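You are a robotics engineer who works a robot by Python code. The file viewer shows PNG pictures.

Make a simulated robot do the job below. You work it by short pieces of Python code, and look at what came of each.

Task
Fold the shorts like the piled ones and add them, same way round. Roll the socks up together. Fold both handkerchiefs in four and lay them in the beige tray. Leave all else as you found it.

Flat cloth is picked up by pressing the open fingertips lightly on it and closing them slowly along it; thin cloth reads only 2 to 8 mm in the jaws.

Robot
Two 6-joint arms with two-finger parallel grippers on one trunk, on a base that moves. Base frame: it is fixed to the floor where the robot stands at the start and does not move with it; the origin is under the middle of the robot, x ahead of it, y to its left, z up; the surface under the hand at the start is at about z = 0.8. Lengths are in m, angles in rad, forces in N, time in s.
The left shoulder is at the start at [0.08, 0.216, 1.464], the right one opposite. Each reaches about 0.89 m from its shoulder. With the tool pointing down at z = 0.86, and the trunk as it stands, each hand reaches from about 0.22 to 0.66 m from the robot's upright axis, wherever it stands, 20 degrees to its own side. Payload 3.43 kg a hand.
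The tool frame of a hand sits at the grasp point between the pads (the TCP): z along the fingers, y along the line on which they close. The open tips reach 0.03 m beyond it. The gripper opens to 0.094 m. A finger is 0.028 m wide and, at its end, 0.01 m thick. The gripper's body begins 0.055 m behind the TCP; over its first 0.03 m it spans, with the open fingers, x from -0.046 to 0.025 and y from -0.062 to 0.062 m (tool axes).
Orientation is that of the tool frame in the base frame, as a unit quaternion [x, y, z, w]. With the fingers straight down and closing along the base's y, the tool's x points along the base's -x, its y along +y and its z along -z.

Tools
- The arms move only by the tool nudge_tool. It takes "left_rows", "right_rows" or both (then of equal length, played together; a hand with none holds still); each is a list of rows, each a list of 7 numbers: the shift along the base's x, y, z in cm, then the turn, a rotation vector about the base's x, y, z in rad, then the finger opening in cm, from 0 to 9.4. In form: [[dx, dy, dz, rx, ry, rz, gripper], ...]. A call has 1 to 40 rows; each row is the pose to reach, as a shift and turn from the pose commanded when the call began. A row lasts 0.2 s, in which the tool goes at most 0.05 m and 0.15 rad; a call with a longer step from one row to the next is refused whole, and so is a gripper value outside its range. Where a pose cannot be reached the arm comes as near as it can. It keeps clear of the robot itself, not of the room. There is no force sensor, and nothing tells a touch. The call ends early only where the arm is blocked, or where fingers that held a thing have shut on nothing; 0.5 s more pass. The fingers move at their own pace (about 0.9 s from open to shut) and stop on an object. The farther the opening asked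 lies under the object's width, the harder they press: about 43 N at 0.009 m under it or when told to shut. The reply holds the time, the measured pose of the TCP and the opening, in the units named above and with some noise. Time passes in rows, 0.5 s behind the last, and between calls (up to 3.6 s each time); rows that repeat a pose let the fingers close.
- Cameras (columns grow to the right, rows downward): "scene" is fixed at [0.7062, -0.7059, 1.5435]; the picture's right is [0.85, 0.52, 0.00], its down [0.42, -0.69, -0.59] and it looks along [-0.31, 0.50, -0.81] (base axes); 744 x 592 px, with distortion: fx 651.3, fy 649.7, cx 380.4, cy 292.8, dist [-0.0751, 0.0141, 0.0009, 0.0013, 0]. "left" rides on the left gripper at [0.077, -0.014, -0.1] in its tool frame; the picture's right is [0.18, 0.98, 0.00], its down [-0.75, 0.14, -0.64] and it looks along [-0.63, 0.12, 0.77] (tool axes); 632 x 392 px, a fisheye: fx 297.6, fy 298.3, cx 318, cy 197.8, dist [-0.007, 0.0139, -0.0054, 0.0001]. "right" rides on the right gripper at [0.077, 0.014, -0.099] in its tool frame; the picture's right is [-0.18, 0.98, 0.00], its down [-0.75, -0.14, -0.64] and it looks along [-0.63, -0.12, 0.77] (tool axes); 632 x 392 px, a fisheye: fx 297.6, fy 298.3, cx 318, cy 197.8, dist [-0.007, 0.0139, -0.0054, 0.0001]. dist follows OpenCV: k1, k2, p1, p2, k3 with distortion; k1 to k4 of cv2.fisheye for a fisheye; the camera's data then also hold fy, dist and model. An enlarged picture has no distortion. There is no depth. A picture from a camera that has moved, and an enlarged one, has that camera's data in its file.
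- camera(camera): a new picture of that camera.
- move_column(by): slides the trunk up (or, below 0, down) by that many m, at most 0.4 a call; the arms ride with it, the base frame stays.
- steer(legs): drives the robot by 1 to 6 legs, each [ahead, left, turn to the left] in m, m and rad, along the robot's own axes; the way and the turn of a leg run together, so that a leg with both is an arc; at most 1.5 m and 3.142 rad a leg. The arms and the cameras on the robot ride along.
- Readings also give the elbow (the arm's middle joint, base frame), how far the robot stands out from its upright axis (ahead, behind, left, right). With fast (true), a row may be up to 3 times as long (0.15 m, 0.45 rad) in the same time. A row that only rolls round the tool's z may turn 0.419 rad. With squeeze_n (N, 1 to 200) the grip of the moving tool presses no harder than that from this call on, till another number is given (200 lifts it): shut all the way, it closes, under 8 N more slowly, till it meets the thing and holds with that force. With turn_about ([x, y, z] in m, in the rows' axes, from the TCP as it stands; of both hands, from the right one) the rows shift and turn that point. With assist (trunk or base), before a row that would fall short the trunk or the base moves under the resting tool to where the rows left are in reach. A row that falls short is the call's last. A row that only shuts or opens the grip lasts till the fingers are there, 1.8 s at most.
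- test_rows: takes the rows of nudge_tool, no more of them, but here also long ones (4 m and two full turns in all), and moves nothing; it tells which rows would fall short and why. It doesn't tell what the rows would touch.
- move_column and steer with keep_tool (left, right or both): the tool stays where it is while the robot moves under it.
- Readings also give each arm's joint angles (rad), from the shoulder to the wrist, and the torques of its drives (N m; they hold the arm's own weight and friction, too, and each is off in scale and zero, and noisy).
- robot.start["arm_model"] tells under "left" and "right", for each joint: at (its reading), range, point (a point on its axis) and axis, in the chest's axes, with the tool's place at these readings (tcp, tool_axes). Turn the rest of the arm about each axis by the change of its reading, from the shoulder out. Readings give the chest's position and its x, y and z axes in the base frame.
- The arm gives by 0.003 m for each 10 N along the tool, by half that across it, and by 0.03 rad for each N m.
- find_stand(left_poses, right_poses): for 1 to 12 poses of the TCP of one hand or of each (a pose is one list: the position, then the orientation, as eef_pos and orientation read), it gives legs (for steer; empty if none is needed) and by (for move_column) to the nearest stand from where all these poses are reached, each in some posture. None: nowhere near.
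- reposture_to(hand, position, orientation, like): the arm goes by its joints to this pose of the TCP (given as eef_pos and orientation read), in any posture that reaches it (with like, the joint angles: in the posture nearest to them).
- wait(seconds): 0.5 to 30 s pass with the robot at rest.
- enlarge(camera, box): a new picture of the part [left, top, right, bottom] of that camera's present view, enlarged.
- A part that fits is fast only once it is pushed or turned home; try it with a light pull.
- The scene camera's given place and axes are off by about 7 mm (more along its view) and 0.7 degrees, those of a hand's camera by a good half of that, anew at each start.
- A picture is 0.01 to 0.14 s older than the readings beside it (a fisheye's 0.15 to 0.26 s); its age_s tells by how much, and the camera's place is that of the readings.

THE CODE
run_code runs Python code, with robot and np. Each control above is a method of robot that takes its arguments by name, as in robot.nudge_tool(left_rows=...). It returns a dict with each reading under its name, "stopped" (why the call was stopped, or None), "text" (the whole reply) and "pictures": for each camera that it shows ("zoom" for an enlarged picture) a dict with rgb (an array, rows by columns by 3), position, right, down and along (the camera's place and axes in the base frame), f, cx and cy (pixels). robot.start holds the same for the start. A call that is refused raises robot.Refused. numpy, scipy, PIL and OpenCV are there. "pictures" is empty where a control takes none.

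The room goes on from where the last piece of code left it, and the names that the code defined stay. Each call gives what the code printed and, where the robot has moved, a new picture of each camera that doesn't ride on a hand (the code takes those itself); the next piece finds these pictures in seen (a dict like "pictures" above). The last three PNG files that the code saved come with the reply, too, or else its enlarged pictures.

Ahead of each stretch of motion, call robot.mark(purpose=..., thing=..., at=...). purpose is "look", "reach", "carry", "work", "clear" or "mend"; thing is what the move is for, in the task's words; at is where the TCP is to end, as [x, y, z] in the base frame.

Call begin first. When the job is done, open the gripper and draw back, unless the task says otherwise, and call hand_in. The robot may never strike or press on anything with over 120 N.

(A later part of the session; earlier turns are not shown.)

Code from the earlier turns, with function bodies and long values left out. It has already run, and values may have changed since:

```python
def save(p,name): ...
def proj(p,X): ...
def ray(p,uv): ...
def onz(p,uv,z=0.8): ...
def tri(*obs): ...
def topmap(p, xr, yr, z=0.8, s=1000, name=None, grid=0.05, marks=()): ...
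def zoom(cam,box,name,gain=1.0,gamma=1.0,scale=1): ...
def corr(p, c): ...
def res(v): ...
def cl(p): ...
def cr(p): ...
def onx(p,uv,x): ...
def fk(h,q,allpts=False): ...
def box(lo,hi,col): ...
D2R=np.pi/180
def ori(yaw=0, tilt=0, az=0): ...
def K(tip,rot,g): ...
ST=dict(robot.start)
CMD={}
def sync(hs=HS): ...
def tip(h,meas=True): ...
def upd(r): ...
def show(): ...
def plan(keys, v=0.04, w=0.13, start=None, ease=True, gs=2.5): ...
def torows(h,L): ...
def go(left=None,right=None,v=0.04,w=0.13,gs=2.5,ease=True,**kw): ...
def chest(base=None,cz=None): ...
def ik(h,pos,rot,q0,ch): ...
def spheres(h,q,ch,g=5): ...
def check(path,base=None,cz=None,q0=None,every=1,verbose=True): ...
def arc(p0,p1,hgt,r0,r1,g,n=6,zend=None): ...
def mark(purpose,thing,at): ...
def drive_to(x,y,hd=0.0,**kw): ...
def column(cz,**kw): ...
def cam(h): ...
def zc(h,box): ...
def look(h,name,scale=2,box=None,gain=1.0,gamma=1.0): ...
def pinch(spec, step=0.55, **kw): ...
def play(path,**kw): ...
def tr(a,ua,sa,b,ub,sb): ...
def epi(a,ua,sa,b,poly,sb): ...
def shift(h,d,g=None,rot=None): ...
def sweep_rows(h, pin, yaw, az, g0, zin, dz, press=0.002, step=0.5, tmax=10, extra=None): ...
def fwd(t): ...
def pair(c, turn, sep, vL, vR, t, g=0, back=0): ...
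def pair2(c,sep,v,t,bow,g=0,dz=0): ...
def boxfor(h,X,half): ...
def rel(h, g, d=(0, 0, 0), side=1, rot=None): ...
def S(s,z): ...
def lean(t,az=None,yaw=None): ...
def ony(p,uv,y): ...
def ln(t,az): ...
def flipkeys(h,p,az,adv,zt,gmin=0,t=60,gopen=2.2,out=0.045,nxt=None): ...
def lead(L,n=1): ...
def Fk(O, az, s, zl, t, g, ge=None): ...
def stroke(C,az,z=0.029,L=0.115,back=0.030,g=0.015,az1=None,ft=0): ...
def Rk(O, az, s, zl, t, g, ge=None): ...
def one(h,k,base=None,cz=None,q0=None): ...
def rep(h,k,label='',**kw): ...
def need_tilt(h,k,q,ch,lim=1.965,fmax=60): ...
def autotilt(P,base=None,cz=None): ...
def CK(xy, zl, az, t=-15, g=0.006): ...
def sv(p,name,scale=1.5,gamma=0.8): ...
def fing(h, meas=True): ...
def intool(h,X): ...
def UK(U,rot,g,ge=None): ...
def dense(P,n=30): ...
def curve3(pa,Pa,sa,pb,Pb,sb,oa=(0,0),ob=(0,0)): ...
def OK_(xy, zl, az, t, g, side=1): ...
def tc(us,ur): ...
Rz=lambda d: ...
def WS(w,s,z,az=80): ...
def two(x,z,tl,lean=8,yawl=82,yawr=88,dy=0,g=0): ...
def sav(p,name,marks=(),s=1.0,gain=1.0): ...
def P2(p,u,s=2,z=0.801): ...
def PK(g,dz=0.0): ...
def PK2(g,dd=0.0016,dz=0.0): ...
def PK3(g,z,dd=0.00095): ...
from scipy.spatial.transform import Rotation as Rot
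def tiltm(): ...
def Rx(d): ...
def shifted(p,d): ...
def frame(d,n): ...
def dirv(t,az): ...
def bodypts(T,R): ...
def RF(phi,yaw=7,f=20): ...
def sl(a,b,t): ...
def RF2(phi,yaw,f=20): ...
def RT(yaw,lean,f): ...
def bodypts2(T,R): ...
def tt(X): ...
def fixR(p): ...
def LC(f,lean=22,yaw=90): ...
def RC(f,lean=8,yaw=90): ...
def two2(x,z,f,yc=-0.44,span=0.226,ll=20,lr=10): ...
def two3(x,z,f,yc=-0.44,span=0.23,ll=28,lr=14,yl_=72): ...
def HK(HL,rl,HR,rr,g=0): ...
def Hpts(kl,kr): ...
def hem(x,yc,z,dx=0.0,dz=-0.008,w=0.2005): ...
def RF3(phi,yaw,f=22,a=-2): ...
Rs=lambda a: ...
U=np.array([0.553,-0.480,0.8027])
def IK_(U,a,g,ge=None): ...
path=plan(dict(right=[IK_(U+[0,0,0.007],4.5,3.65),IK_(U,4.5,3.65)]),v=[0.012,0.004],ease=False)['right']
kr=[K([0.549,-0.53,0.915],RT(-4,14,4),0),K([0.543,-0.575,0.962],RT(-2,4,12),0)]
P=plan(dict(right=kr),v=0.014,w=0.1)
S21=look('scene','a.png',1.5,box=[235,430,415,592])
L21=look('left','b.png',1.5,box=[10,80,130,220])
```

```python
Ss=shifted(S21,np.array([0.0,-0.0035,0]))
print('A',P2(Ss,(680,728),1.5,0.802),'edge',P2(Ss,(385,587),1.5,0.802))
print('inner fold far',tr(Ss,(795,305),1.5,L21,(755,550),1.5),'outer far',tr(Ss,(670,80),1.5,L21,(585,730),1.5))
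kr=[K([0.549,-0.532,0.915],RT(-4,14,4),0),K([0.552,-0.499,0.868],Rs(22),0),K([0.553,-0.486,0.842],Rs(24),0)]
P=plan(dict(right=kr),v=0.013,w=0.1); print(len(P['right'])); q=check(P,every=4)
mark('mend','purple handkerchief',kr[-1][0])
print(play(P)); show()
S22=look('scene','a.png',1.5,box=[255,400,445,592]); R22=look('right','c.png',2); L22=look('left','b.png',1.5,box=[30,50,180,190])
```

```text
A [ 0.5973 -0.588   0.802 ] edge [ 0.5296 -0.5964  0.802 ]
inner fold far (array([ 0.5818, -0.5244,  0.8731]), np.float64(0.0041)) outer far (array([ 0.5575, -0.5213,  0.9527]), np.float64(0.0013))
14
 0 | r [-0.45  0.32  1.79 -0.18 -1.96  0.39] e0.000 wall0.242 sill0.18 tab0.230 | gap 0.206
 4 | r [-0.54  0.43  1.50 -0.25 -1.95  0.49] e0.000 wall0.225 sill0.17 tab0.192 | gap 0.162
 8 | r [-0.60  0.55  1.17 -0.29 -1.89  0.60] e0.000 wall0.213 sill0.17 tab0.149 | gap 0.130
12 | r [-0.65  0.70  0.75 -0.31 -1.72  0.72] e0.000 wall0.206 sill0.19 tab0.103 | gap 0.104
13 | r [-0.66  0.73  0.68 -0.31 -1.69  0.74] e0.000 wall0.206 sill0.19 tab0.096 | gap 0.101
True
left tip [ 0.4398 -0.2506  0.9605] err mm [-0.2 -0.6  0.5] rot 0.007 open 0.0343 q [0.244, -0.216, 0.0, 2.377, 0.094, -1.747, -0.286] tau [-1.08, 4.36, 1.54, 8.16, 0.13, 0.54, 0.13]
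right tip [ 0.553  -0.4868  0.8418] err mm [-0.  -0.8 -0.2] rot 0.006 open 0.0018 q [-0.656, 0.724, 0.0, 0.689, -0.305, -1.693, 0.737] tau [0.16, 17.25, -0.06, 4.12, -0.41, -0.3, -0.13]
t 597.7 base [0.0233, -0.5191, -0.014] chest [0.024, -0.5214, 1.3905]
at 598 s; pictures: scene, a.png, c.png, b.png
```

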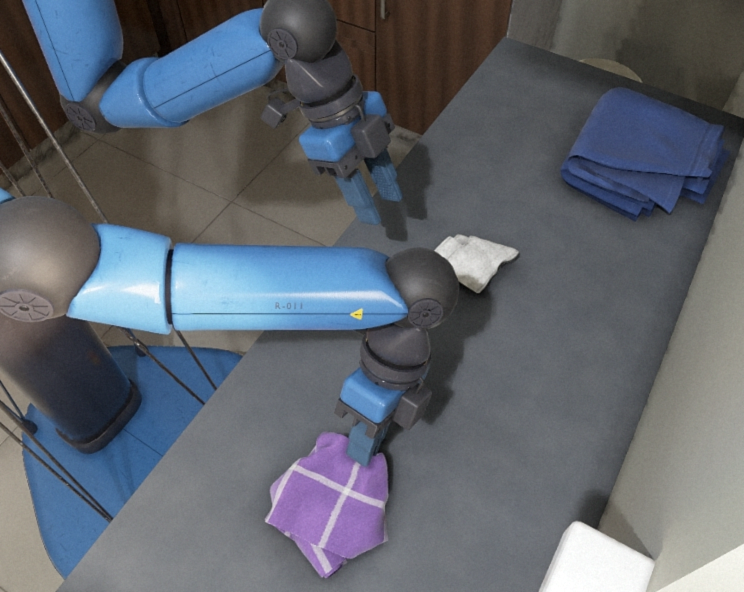

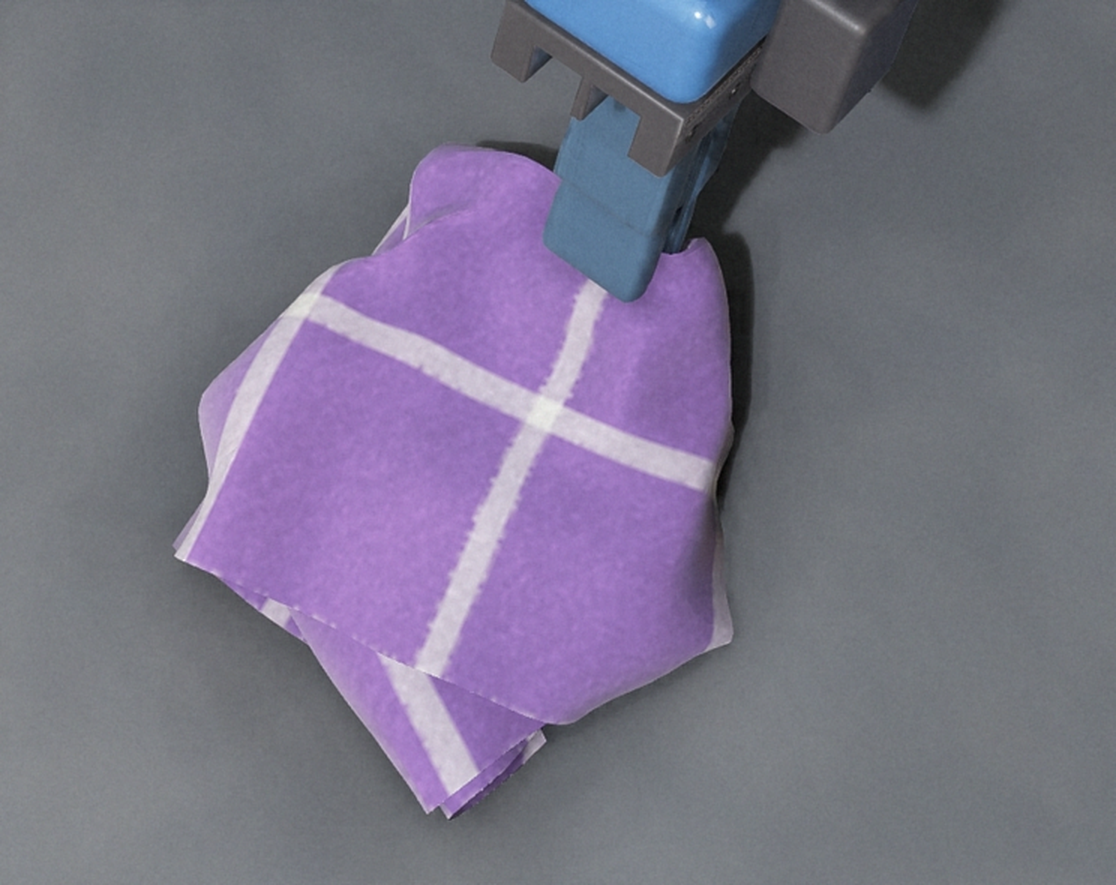

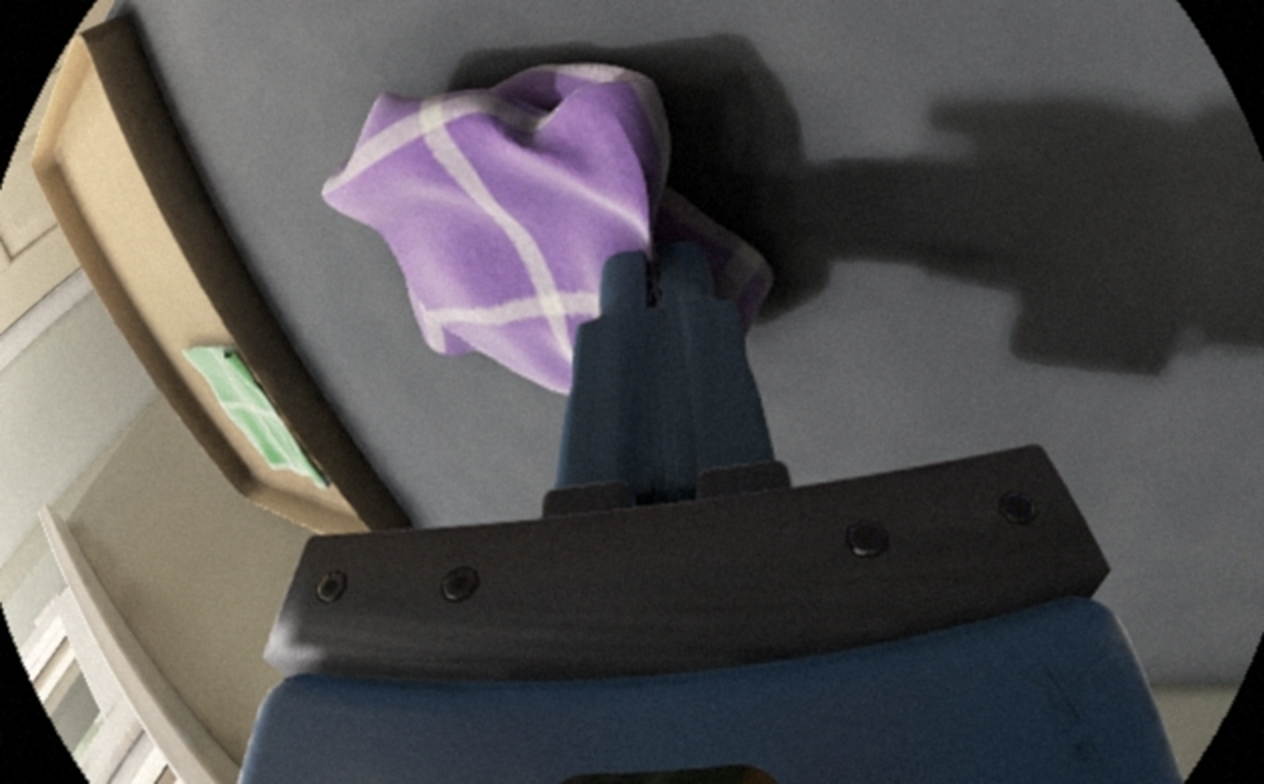

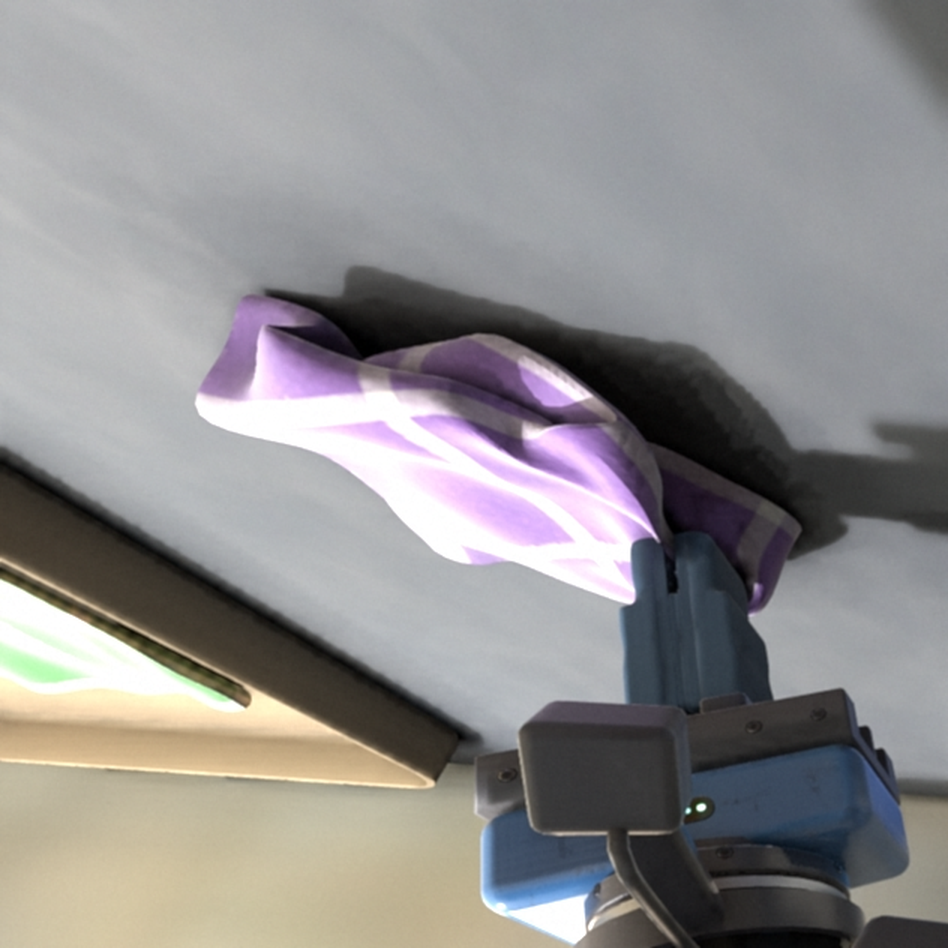

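```python
kr=[K([0.553,-0.50,0.92],RT(-3,12,10),0),K([0.555,-0.515,1.02],RT(0,0,30),0),K([0.56,-0.52,1.12],RT(0,-5,50),0)]
Rlk=frame(dirv(55,300),np.array([0.85,0.5,0.0]))
P=plan(dict(right=kr),v=0.035,w=0.13); print(len(P['right'])); q=check(P,every=2)
print(robot.test_rows(right_rows=torows('right',P['right']))['text'])
```

```text
9
 0 | r [-0.65  0.62  0.95 -0.31 -1.77  0.68] e0.000 wall0.212 sill0.18 tab0.119 | gap 0.111
 2 | r [-0.62  0.43  1.50 -0.29 -1.87  0.54] e0.000 wall0.233 sill0.18 tab0.196 | gap 0.128
 4 | r [-0.60  0.31  1.86 -0.29 -1.83  0.47] e0.000 wall0.253 sill0.20 tab0.253 | gap 0.153
 6 | r [-0.61  0.24  2.11 -0.34 -1.74  0.45] e0.000 wall0.253 sill0.19 tab0.284 | gap 0.173
 8 | r [-0.64  0.23  2.24 -0.42 -1.66  0.45] e0.000 wall0.251 sill0.19 tab0.321 | gap 0.185
every row is in reach
at 598 s; pictures: scene
```

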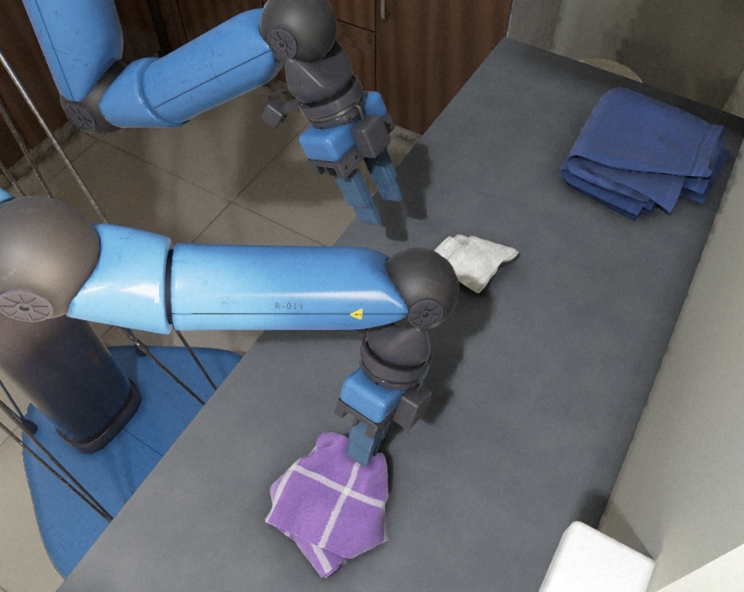

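```python
mark('mend','purple handkerchief',kr[-1][0])
print(play(P)); show()
S23=look('scene','a.png',1.5,box=[130,370,430,592]); R23=look('right','c.png',2); L23=look('left','b.png',2)
```

```text
True
left tip [ 0.4399 -0.2504  0.9604] err mm [-0.1 -0.4  0.4] rot 0.007 open 0.0343 q [0.244, -0.216, 0.0, 2.377, 0.094, -1.747, -0.286] tau [-0.99, 4.03, 1.18, 8.18, 0.13, 0.53, 0.14]
right tip [ 0.5603 -0.5206  1.1199] err mm [ 0.3 -0.6 -0.1] rot 0.005 open 0.0018 q [-0.646, 0.227, 0.0, 2.238, -0.422, -1.658, 0.457] tau [0.3, 10.01, -0.21, 3.79, -0.32, 1.46, -0.12]
t 600.0 base [0.0232, -0.5191, -0.014] chest [0.0242, -0.5211, 1.3905]
at 602 s; pictures: scene, a.png, c.png, b.png
```

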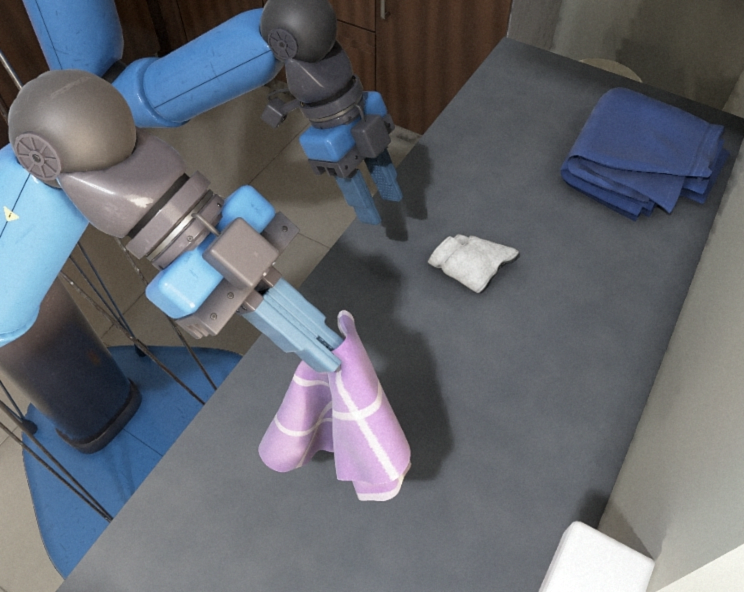

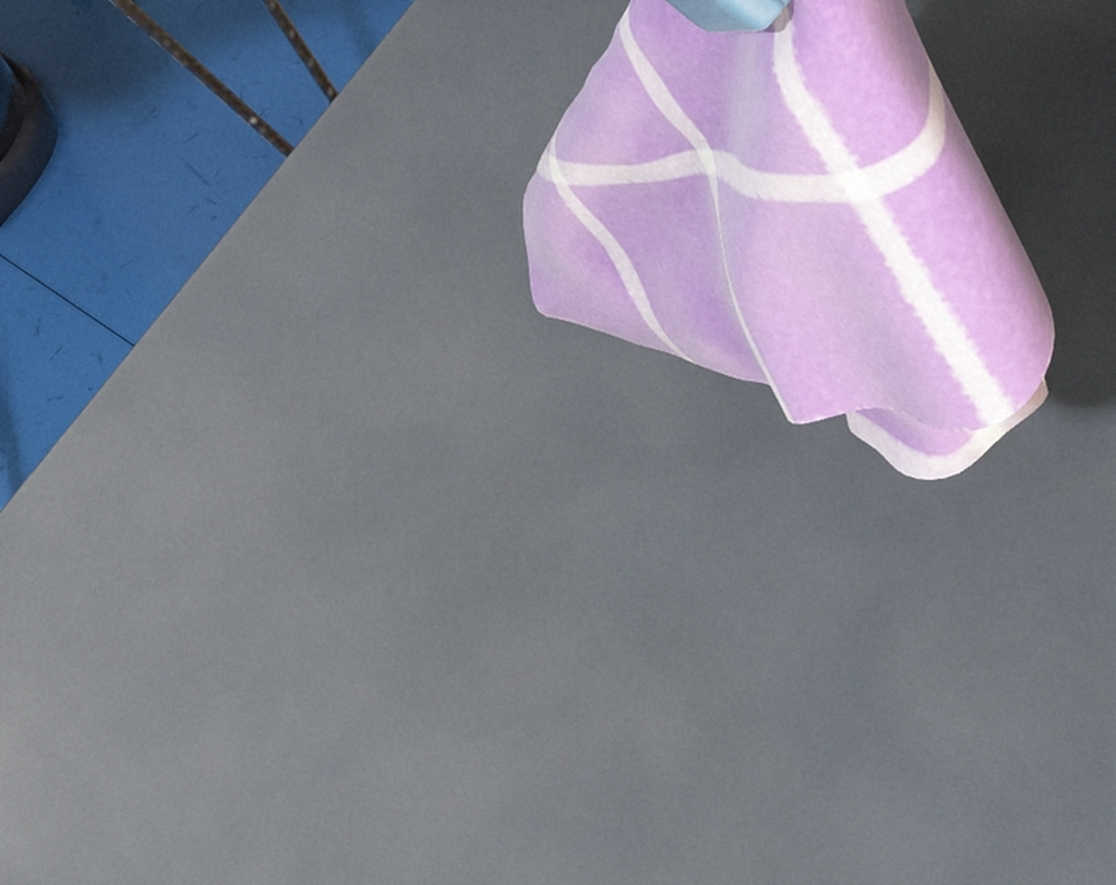

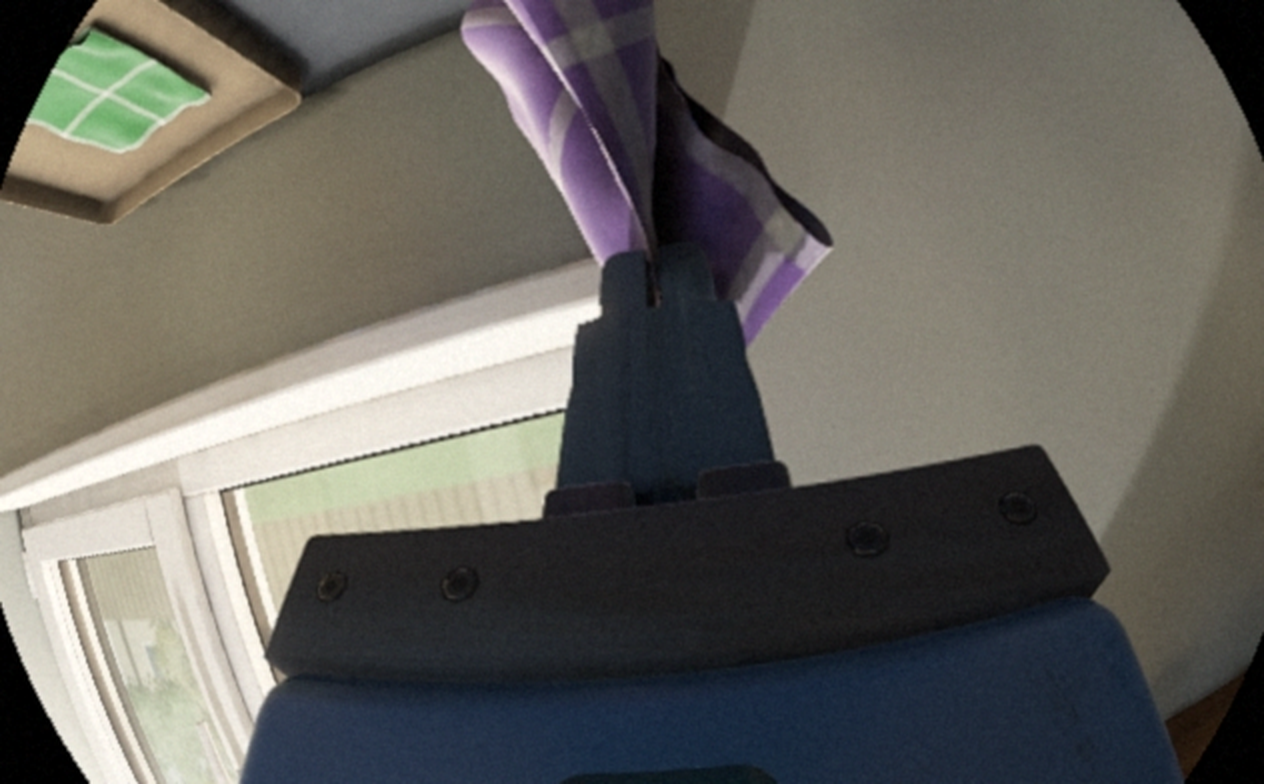

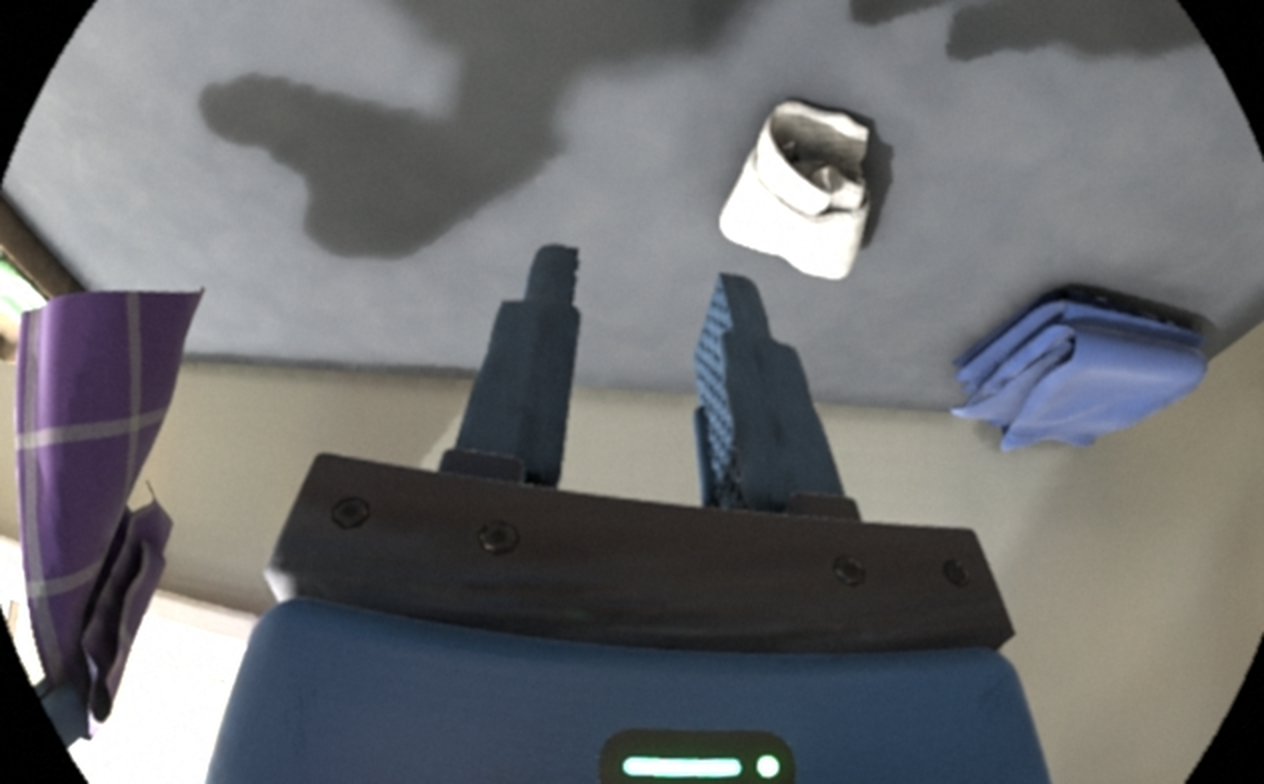

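```python
S23=look('scene','a.png',1.5,box=[220,295,460,535]); L23=look('left','b.png',1.5,box=[0,125,125,385],gain=1.7,gamma=0.8); R23=look('right','c.png',1.5,box=[210,0,440,190],gain=1.6,gamma=0.8)
```

```text
at 604 s; pictures: a.png, b.png, c.png
```

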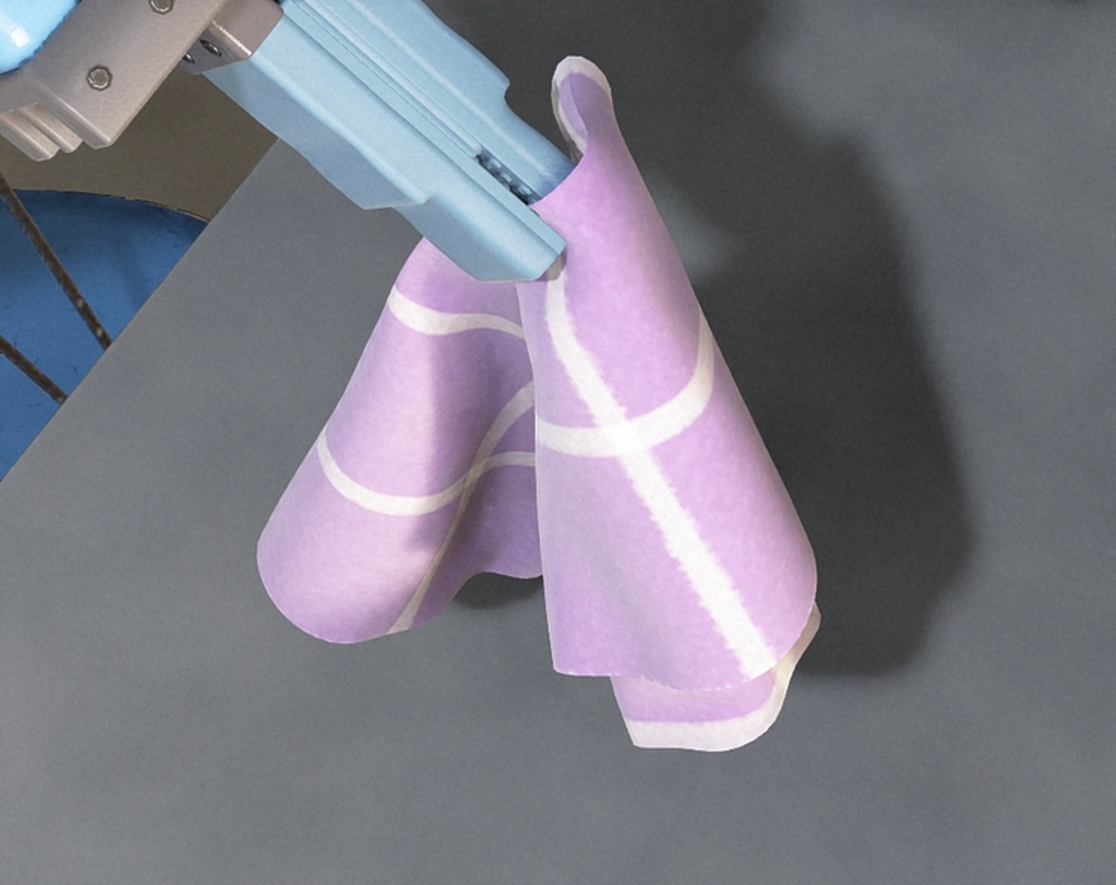

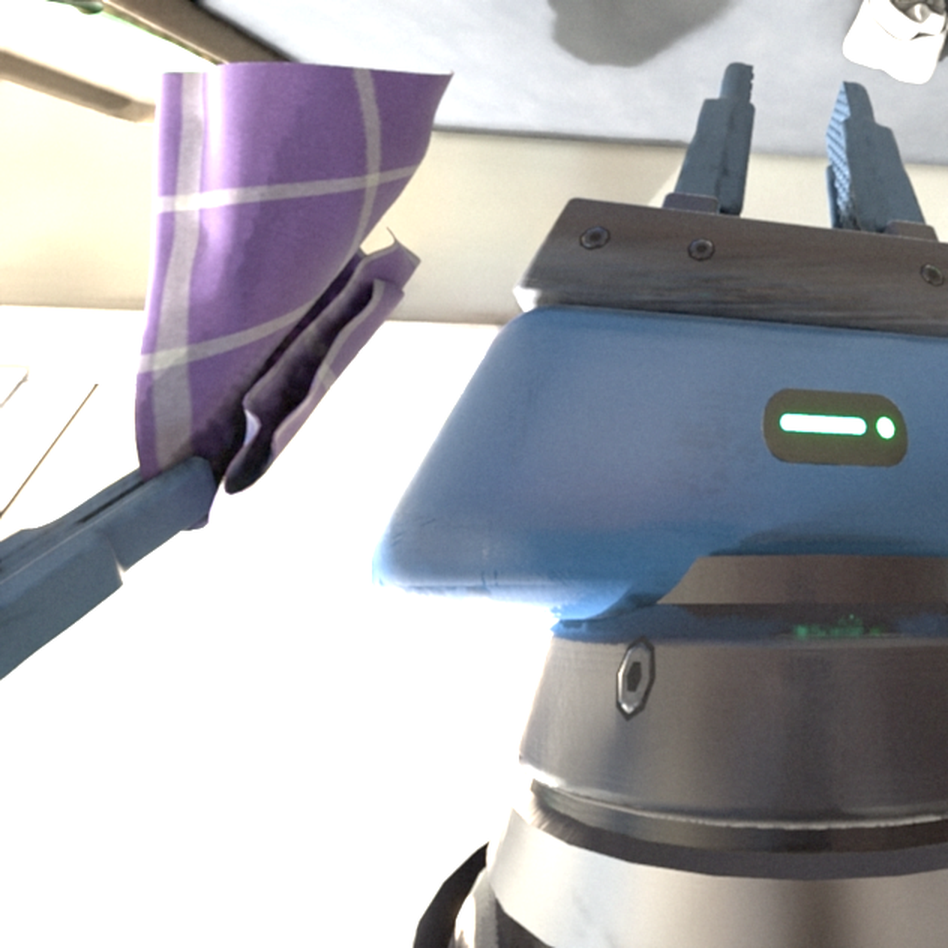

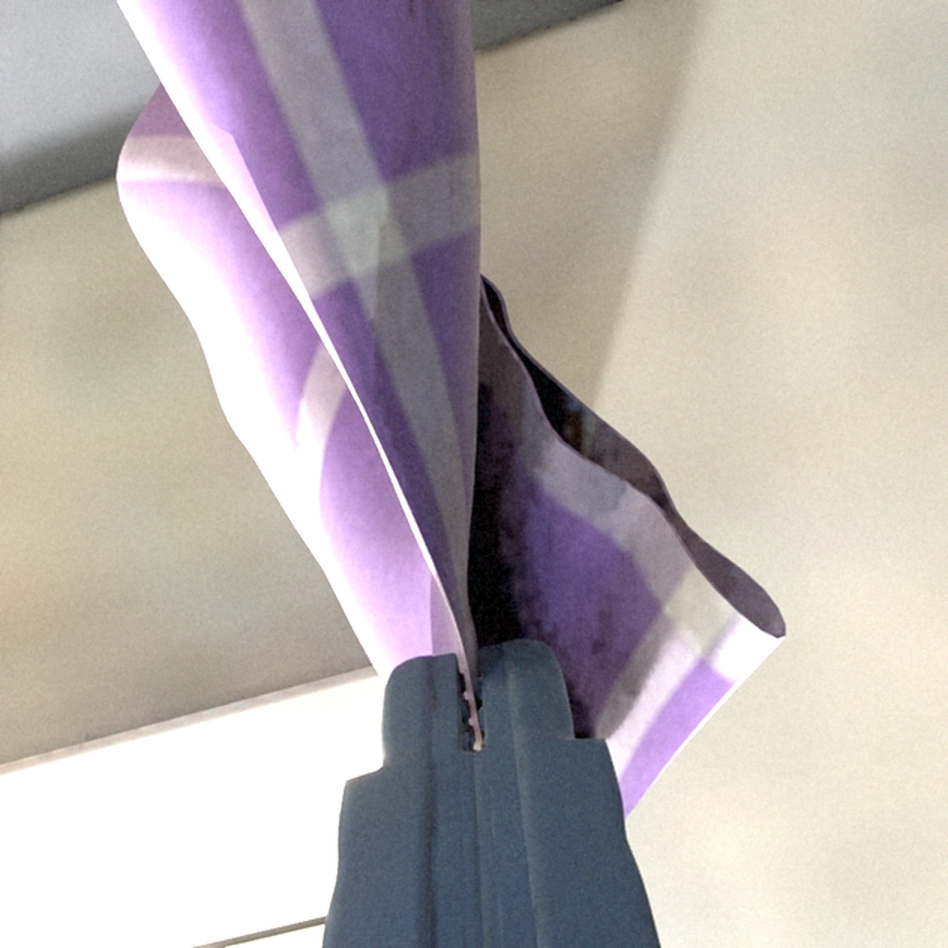

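```python
T=tip('right'); G=T-0.015*Rot.from_quat(ST['right_orientation']).apply([0,0,1])
def onsph(p,u,s,C,r):
    D=ray(p,np.array(u)/s); D=D/np.linalg.norm(D); o=p['position']-C; b=o@D; q=b*b-(o@o-r*r)
    if q<0: return 'miss by %.3f'%(np.sqrt(o@o-b*b)-r), p['position']-b*D
    return p['position']+(-b-np.sqrt(q))*D, p['position']+(-b+np.sqrt(q))*D
for n,u,r in [('B',(452,72),np.hypot(0.19,0.14)),('hem q',(362,68),np.hypot(0.19,0.072)),('hem mid',(190,73),0.19),('u1 mid',(188,203),0.125),('u1 q',(372,181),np.hypot(0.125,0.072)),('u1 edge',(418,170),np.hypot(0.125,0.14)),('u2 mid',(166,360),0.058)]:
    print(n,onsph(L23,u,1.5,G,r))
Ss=shifted(S23,np.array([0.0,-0.0035,0]))
for n,u,r in [('hem q left half',(398,632),np.hypot(0.19,0.063)),('u1 q',(472,472),np.hypot(0.125,0.063)),('hem sil',(258,550),0.19),('u3 edge',(755,678),0.128),('far loop',(575,57),0.058)]:
    print(n,onsph(Ss,u,1.5,G,r))
print(G,L23['position'])
```

```text
B (array([ 0.4673, -0.4084,  0.9389]), array([ 0.5157, -0.4565,  0.9049]))
hem q ('miss by 0.014', array([ 0.4818, -0.4654,  0.9308]))
hem mid ('miss by 0.006', array([ 0.4634, -0.5068,  0.9531]))
u1 mid ('miss by 0.013', array([ 0.5056, -0.5293,  0.9989]))
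u1 q ('miss by 0.017', array([ 0.5342, -0.4855,  0.9728]))
u1 edge (array([ 0.4911, -0.4234,  0.9801]), array([ 0.5844, -0.5115,  0.9455]))
u2 mid ('miss by 0.007', array([ 0.5387, -0.5343,  1.0661]))
hem q left half (array([ 0.6255, -0.642 ,  1.2696]), array([ 0.5254, -0.5594,  0.9343]))
u1 q (array([ 0.6074, -0.6057,  1.2246]), array([ 0.5342, -0.5297,  0.9905]))
hem sil (array([ 0.6035, -0.6416,  1.2661]), array([ 0.4873, -0.5653,  0.9551]))
u3 edge (array([ 0.649 , -0.5925,  1.1653]), array([ 0.6287, -0.552 ,  1.0343]))
far loop (array([ 0.5652, -0.5153,  1.1847]), array([ 0.5332, -0.4718,  1.1039]))
[ 0.5487 -0.5215  1.1294] [ 0.3156 -0.2577  1.0454]
at 604 s; pictures: none, as the robot has not moved
```

```python
def HZ(az,up=0,roll=0):
    d=np.array([np.cos(up*D2R)*np.cos(az*D2R),np.cos(up*D2R)*np.sin(az*D2R),np.sin(up*D2R)])
    y=np.cross(d,[0,0,1.]); y/=np.linalg.norm(y); x=np.cross(y,d)
    return Rot.from_matrix(np.c_[x,y,d])*Rot.from_rotvec([0,0,roll*D2R])
print(HZ(-90).as_matrix())
rl=HZ(-66,0)
kl=[K([0.45,-0.29,0.975],sl(CMD['left'][1],rl,0.5),3.8),K([0.45,-0.35,0.99],rl,4.0)]
kr=[K([0.573,-0.51,1.16],RT(17,-3,52),0),K([0.585,-0.50,1.195],RT(35,0,54),0)]
P=plan(dict(left=kl,right=kr),v=0.03,w=0.13); print(len(P['right'])); q=check(P,every=2)
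print(robot.test_rows(left_rows=torows('left',P['left']),right_rows=torows('right',P['right']))['text'])
```

```text
[[ 0. -1.  0.]
 [ 0.  0. -1.]
 [ 1.  0.  0.]]
22
 0 | l [ 0.25 -0.18  2.36  0.12 -1.81 -0.23] e0.000 wall0.365 sill0.40 tab0.230 | r [-0.63  0.23  2.24 -0.40 -1.66  0.43] e0.000 wall0.250 sill0.19 tab0.322 | gap 0.186
 2 | l [ 0.31 -0.08  2.29  0.25 -1.98 -0.06] e0.000 wall0.352 sill0.39 tab0.229 | r [-0.61  0.24  2.26 -0.35 -1.66  0.38] e0.000 wall0.247 sill0.19 tab0.326 | gap 0.197
 4 | l [ 0.37 -0.04  2.22  0.40 -2.01  0.13] e0.014 wall0.344 sill0.38 tab0.218 | r [-0.59  0.25  2.27 -0.30 -1.66  0.32] e0.000 wall0.244 sill0.19 tab0.303 | gap 0.207
 6 | l [ 0.42 -0.02  2.14  0.56 -2.01  0.32] e0.027 wall0.337 sill0.37 tab0.204 | r [-0.57  0.27  2.28 -0.25 -1.67  0.26] e0.000 wall0.241 sill0.19 tab0.307 | gap 0.220
 8 | l [ 0.47  0.01  2.05  0.73 -2.01  0.52] e0.033 wall0.329 sill0.36 tab0.193 | r [-0.54  0.28  2.28 -0.19 -1.67  0.21] e0.000 wall0.239 sill0.19 tab0.310 | gap 0.235
10 | l [ 0.51  0.02  1.97  0.90 -2.01  0.72] e0.033 wall0.320 sill0.35 tab0.185 | r [-0.52  0.30  2.29 -0.13 -1.68  0.15] e0.000 wall0.236 sill0.19 tab0.314 | gap 0.240
12 | l [ 0.55  0.03  1.88  1.05 -2.01  0.91] e0.027 wall0.316 sill0.35 tab0.179 | r [-0.49  0.31  2.29 -0.07 -1.69  0.10] e0.000 wall0.233 sill0.19 tab0.288 | gap 0.248
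14 | l [ 0.58  0.03  1.81  1.20 -2.01  1.09] e0.016 wall0.316 sill0.35 tab0.176 | r [-0.47  0.33  2.29 -0.01 -1.69  0.05] e0.000 wall0.231 sill0.19 tab0.292 | gap 0.262
16 | l [ 0.61  0.02  1.74  1.32 -2.01  1.26] e0.000 wall0.321 sill0.35 tab0.169 | r [-0.44  0.34  2.29  0.06 -1.70 -0.00] e0.000 wall0.228 sill0.19 tab0.295 | gap 0.266
18 | l [ 0.62 -0.04  1.72  1.44 -1.91  1.40] e0.000 wall0.330 sill0.35 tab0.154 | r [-0.41  0.36  2.28  0.12 -1.71 -0.05] e0.000 wall0.225 sill0.19 tab0.269 | gap 0.266
20 | l [ 0.62 -0.12  1.72  1.54 -1.79  1.54] e0.000 wall0.334 sill0.34 tab0.141 | r [-0.39  0.38  2.27  0.18 -1.72 -0.10] e0.000 wall0.222 sill0.19 tab0.272 | gap 0.267
21 | l [ 0.61 -0.15  1.72  1.57 -1.75  1.57] e0.000 wall0.334 sill0.34 tab0.138 | r [-0.38  0.39  2.27  0.20 -1.72 -0.11] e0.000 wall0.222 sill0.19 tab0.273 | gap 0.267
left hand would fall short: row 5, 6, 7, 8, 9, 10, 11, 12, 13, 14, 15, 16, 17, 18, 19, 20, 21, 22 (row 5: joint 5 at its end (1 is at the shoulder); short by 0.005 m and 0.157 rad; another posture of the arm reaches the last pose; with assist the robot looks for a place from which the rows are in reach)
at 604 s; pictures: scene
```

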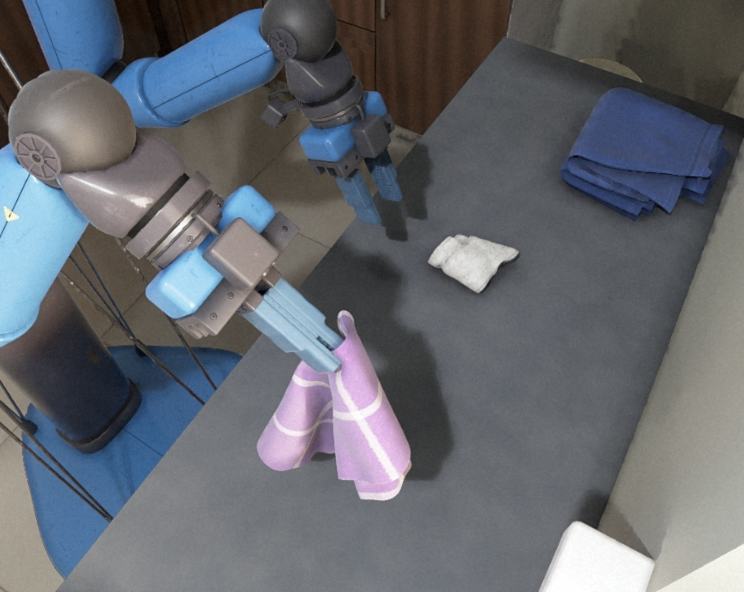

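```python
kl=[K([0.455,-0.29,0.975],fwd(18)*sl(CMD['left'][1],rl,0.5),3.8),K([0.45,-0.35,0.99],rl,4.0)]
P=plan(dict(left=kl,right=kr),v=0.03,w=0.14); print(len(P['right'])); q=check(P,every=3)
mark('mend','purple handkerchief',kl[-1][0])
print(play(P)); show()
```

```text
21
 0 | l [ 0.27 -0.18  2.36  0.14 -1.80 -0.24] e0.000 wall0.364 sill0.40 tab0.229 | r [-0.63  0.23  2.24 -0.40 -1.66  0.43] e0.000 wall0.250 sill0.19 tab0.323 | gap 0.188
 3 | l [ 0.40 -0.07  2.25  0.44 -1.96  0.02] e0.000 wall0.351 sill0.39 tab0.221 | r [-0.59  0.25  2.27 -0.31 -1.66  0.33] e0.000 wall0.244 sill0.19 tab0.303 | gap 0.209
 6 | l [ 0.51 -0.02  2.12  0.74 -2.01  0.29] e0.001 wall0.343 sill0.37 tab0.205 | r [-0.55  0.28  2.28 -0.21 -1.67  0.23] e0.000 wall0.240 sill0.19 tab0.309 | gap 0.233
 9 | l [ 0.59 -0.00  1.99  0.99 -2.00  0.56] e0.000 wall0.338 sill0.36 tab0.187 | r [-0.51  0.30  2.29 -0.11 -1.68  0.14] e0.000 wall0.235 sill0.19 tab0.316 | gap 0.260
12 | l [ 0.61  0.01  1.87  1.17 -1.99  0.88] e0.000 wall0.328 sill0.36 tab0.176 | r [-0.47  0.33  2.29 -0.03 -1.69  0.06] e0.000 wall0.231 sill0.19 tab0.292 | gap 0.262
15 | l [ 0.62 -0.02  1.78  1.34 -1.93  1.17] e0.000 wall0.328 sill0.35 tab0.166 | r [-0.44  0.35  2.28  0.06 -1.71 -0.01] e0.000 wall0.227 sill0.19 tab0.266 | gap 0.263
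18 | l [ 0.62 -0.10  1.73  1.50 -1.82  1.44] e0.000 wall0.332 sill0.34 tab0.147 | r [-0.40  0.38  2.27  0.15 -1.72 -0.08] e0.000 wall0.223 sill0.19 tab0.271 | gap 0.265
20 | l [ 0.61 -0.15  1.72  1.57 -1.75  1.57] e0.000 wall0.334 sill0.34 tab0.138 | r [-0.38  0.39  2.27  0.20 -1.72 -0.11] e0.000 wall0.222 sill0.19 tab0.273 | gap 0.267
True
left tip [ 0.4505 -0.3503  0.9904] err mm [ 0.5 -0.3  0.4] rot 0.005 open 0.0404 q [0.618, -0.147, 0.0, 1.724, 1.567, -1.756, 1.573] tau [-1.37, 5.36, 1.34, 7.49, 1.29, 0.13, 0.12]
right tip [ 0.5848 -0.5002  1.1943] err mm [-0.2 -0.2 -0.7] rot 0.005 open 0.0018 q [-0.386, 0.387, 0.0, 2.267, 0.199, -1.724, -0.108] tau [0.1, 11.39, -0.05, 3.49, 0.17, 1.49, -0.17]
t 608.6 base [0.0232, -0.5191, -0.014] chest [0.0242, -0.5212, 1.3905]
at 609 s; pictures: scene
```

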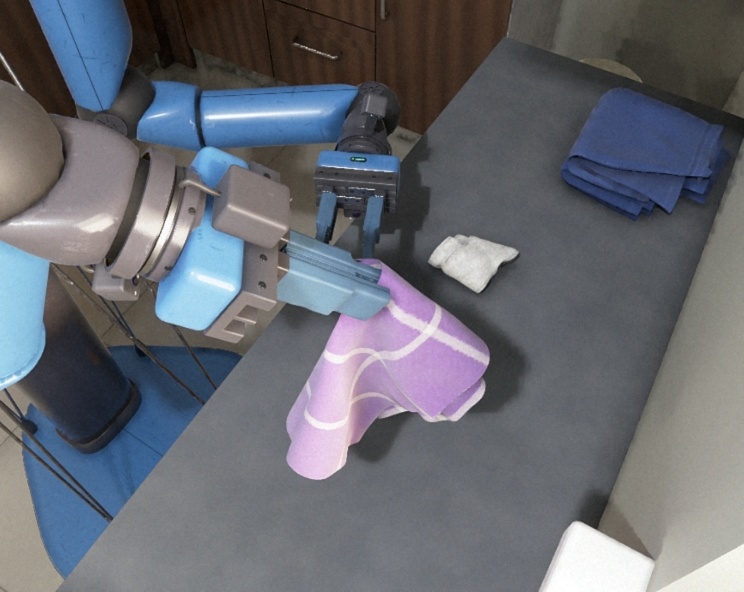

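```python
S24=look('scene','a.png',1.5,box=[250,230,550,530]); L24=look('left','b.png',2,gain=1.3,gamma=0.85); R24=look('right','c.png',2,gain=1.3)
```

```text
at 610 s; pictures: a.png, b.png, c.png
```

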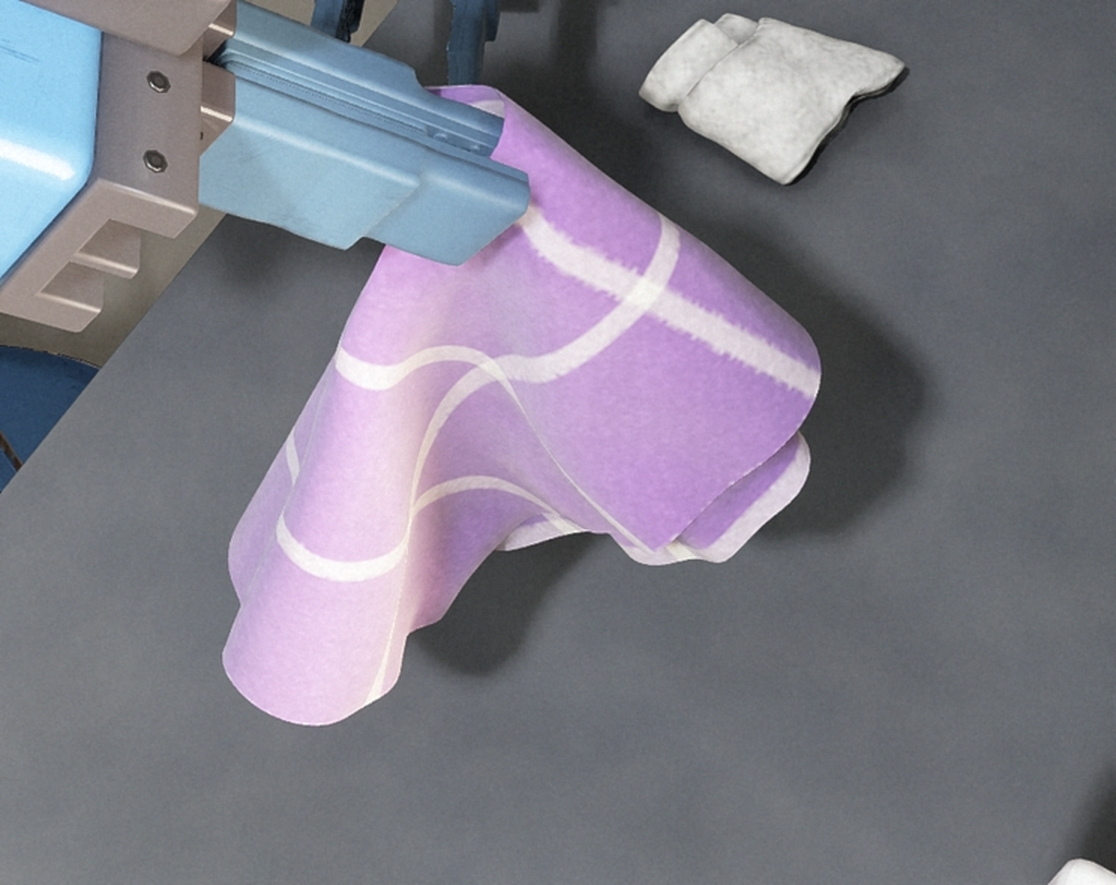

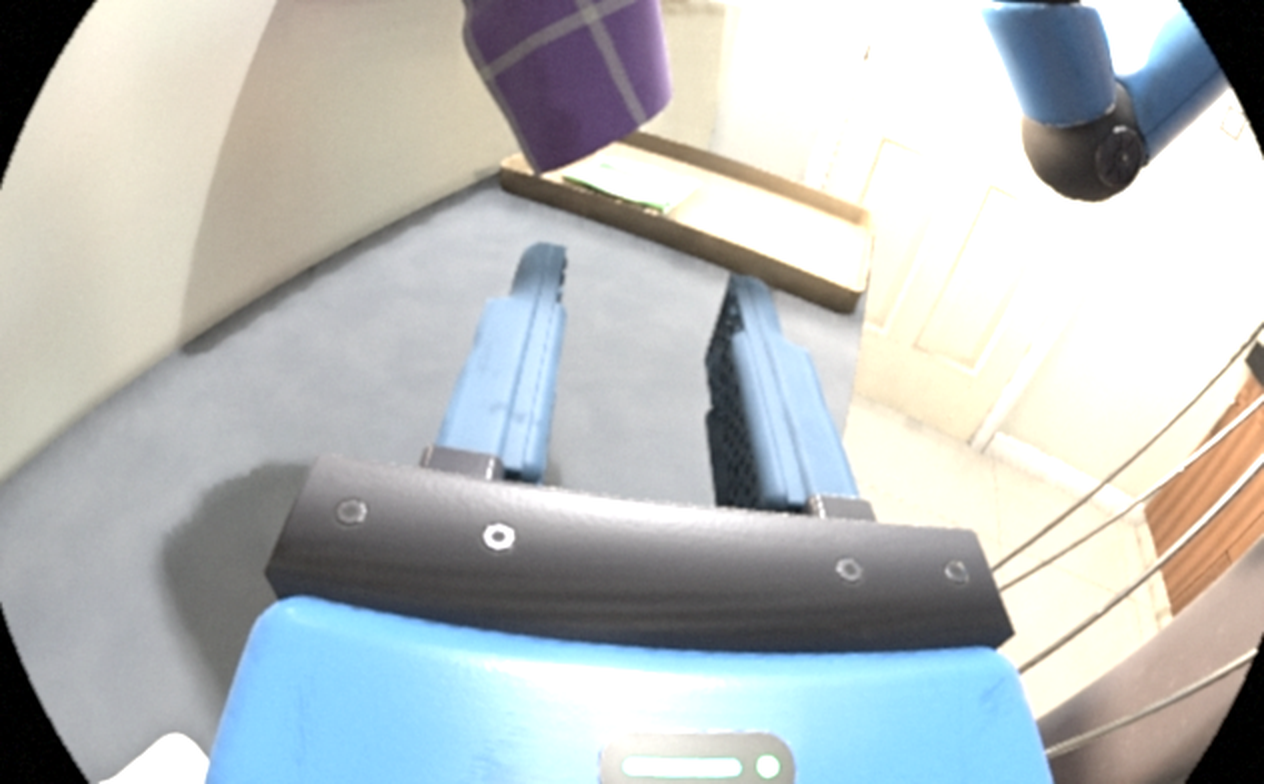

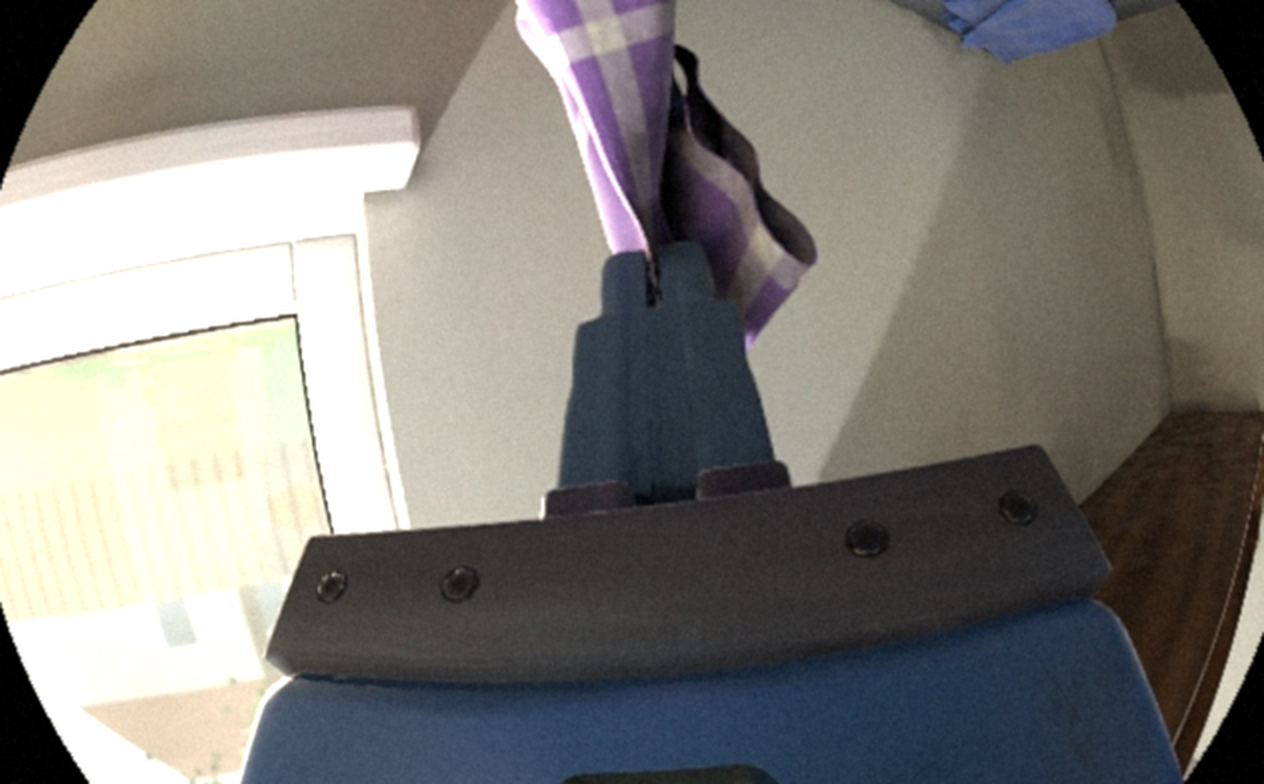

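```python
Ss=shifted(S24,np.array([0.0,-0.0035,0]))
print('B',tr(Ss,(502,549),1.5,L24,(538,174),2))
print('side u1',tr(Ss,(572,530),1.5,L24,(483,77),2))
T=tip('right'); G=T-0.015*Rot.from_quat(ST['right_orientation']).apply([0,0,1]); print(G)
B_=tr(Ss,(502,549),1.5,L24,(538,174),2)[0]; print(np.linalg.norm(B_-G))
print('hem q',onsph(L24,(642,123),2,B_,0.0715),'cross',onsph(L24,(590,13),2,B_,0.096),'side',onsph(L24,(483,77),2,B_,0.0635))
Lz=look('left','b.png',1.5,box=[215,0,355,110],gain=2.0,gamma=0.8); Sz=look('scene','a.png',1.5,box=[320,380,460,490])
```

```text
B (array([ 0.5687, -0.4837,  0.958 ]), np.float64(0.0069))
side u1 (array([ 0.6005, -0.4821,  1.0051]), np.float64(0.0002))
[ 0.5749 -0.5072  1.2031]
0.2462772303559393
hem q (array([ 0.5105, -0.4869,  0.9995]), array([ 0.5292, -0.5359,  0.9869])) cross (array([ 0.538 , -0.4698,  1.0479]), array([ 0.5679, -0.5275,  1.0434])) side (array([ 0.5782, -0.4522,  1.0123]), array([ 0.6128, -0.4991,  1.0011]))
at 610 s; pictures: b.png, a.png
```

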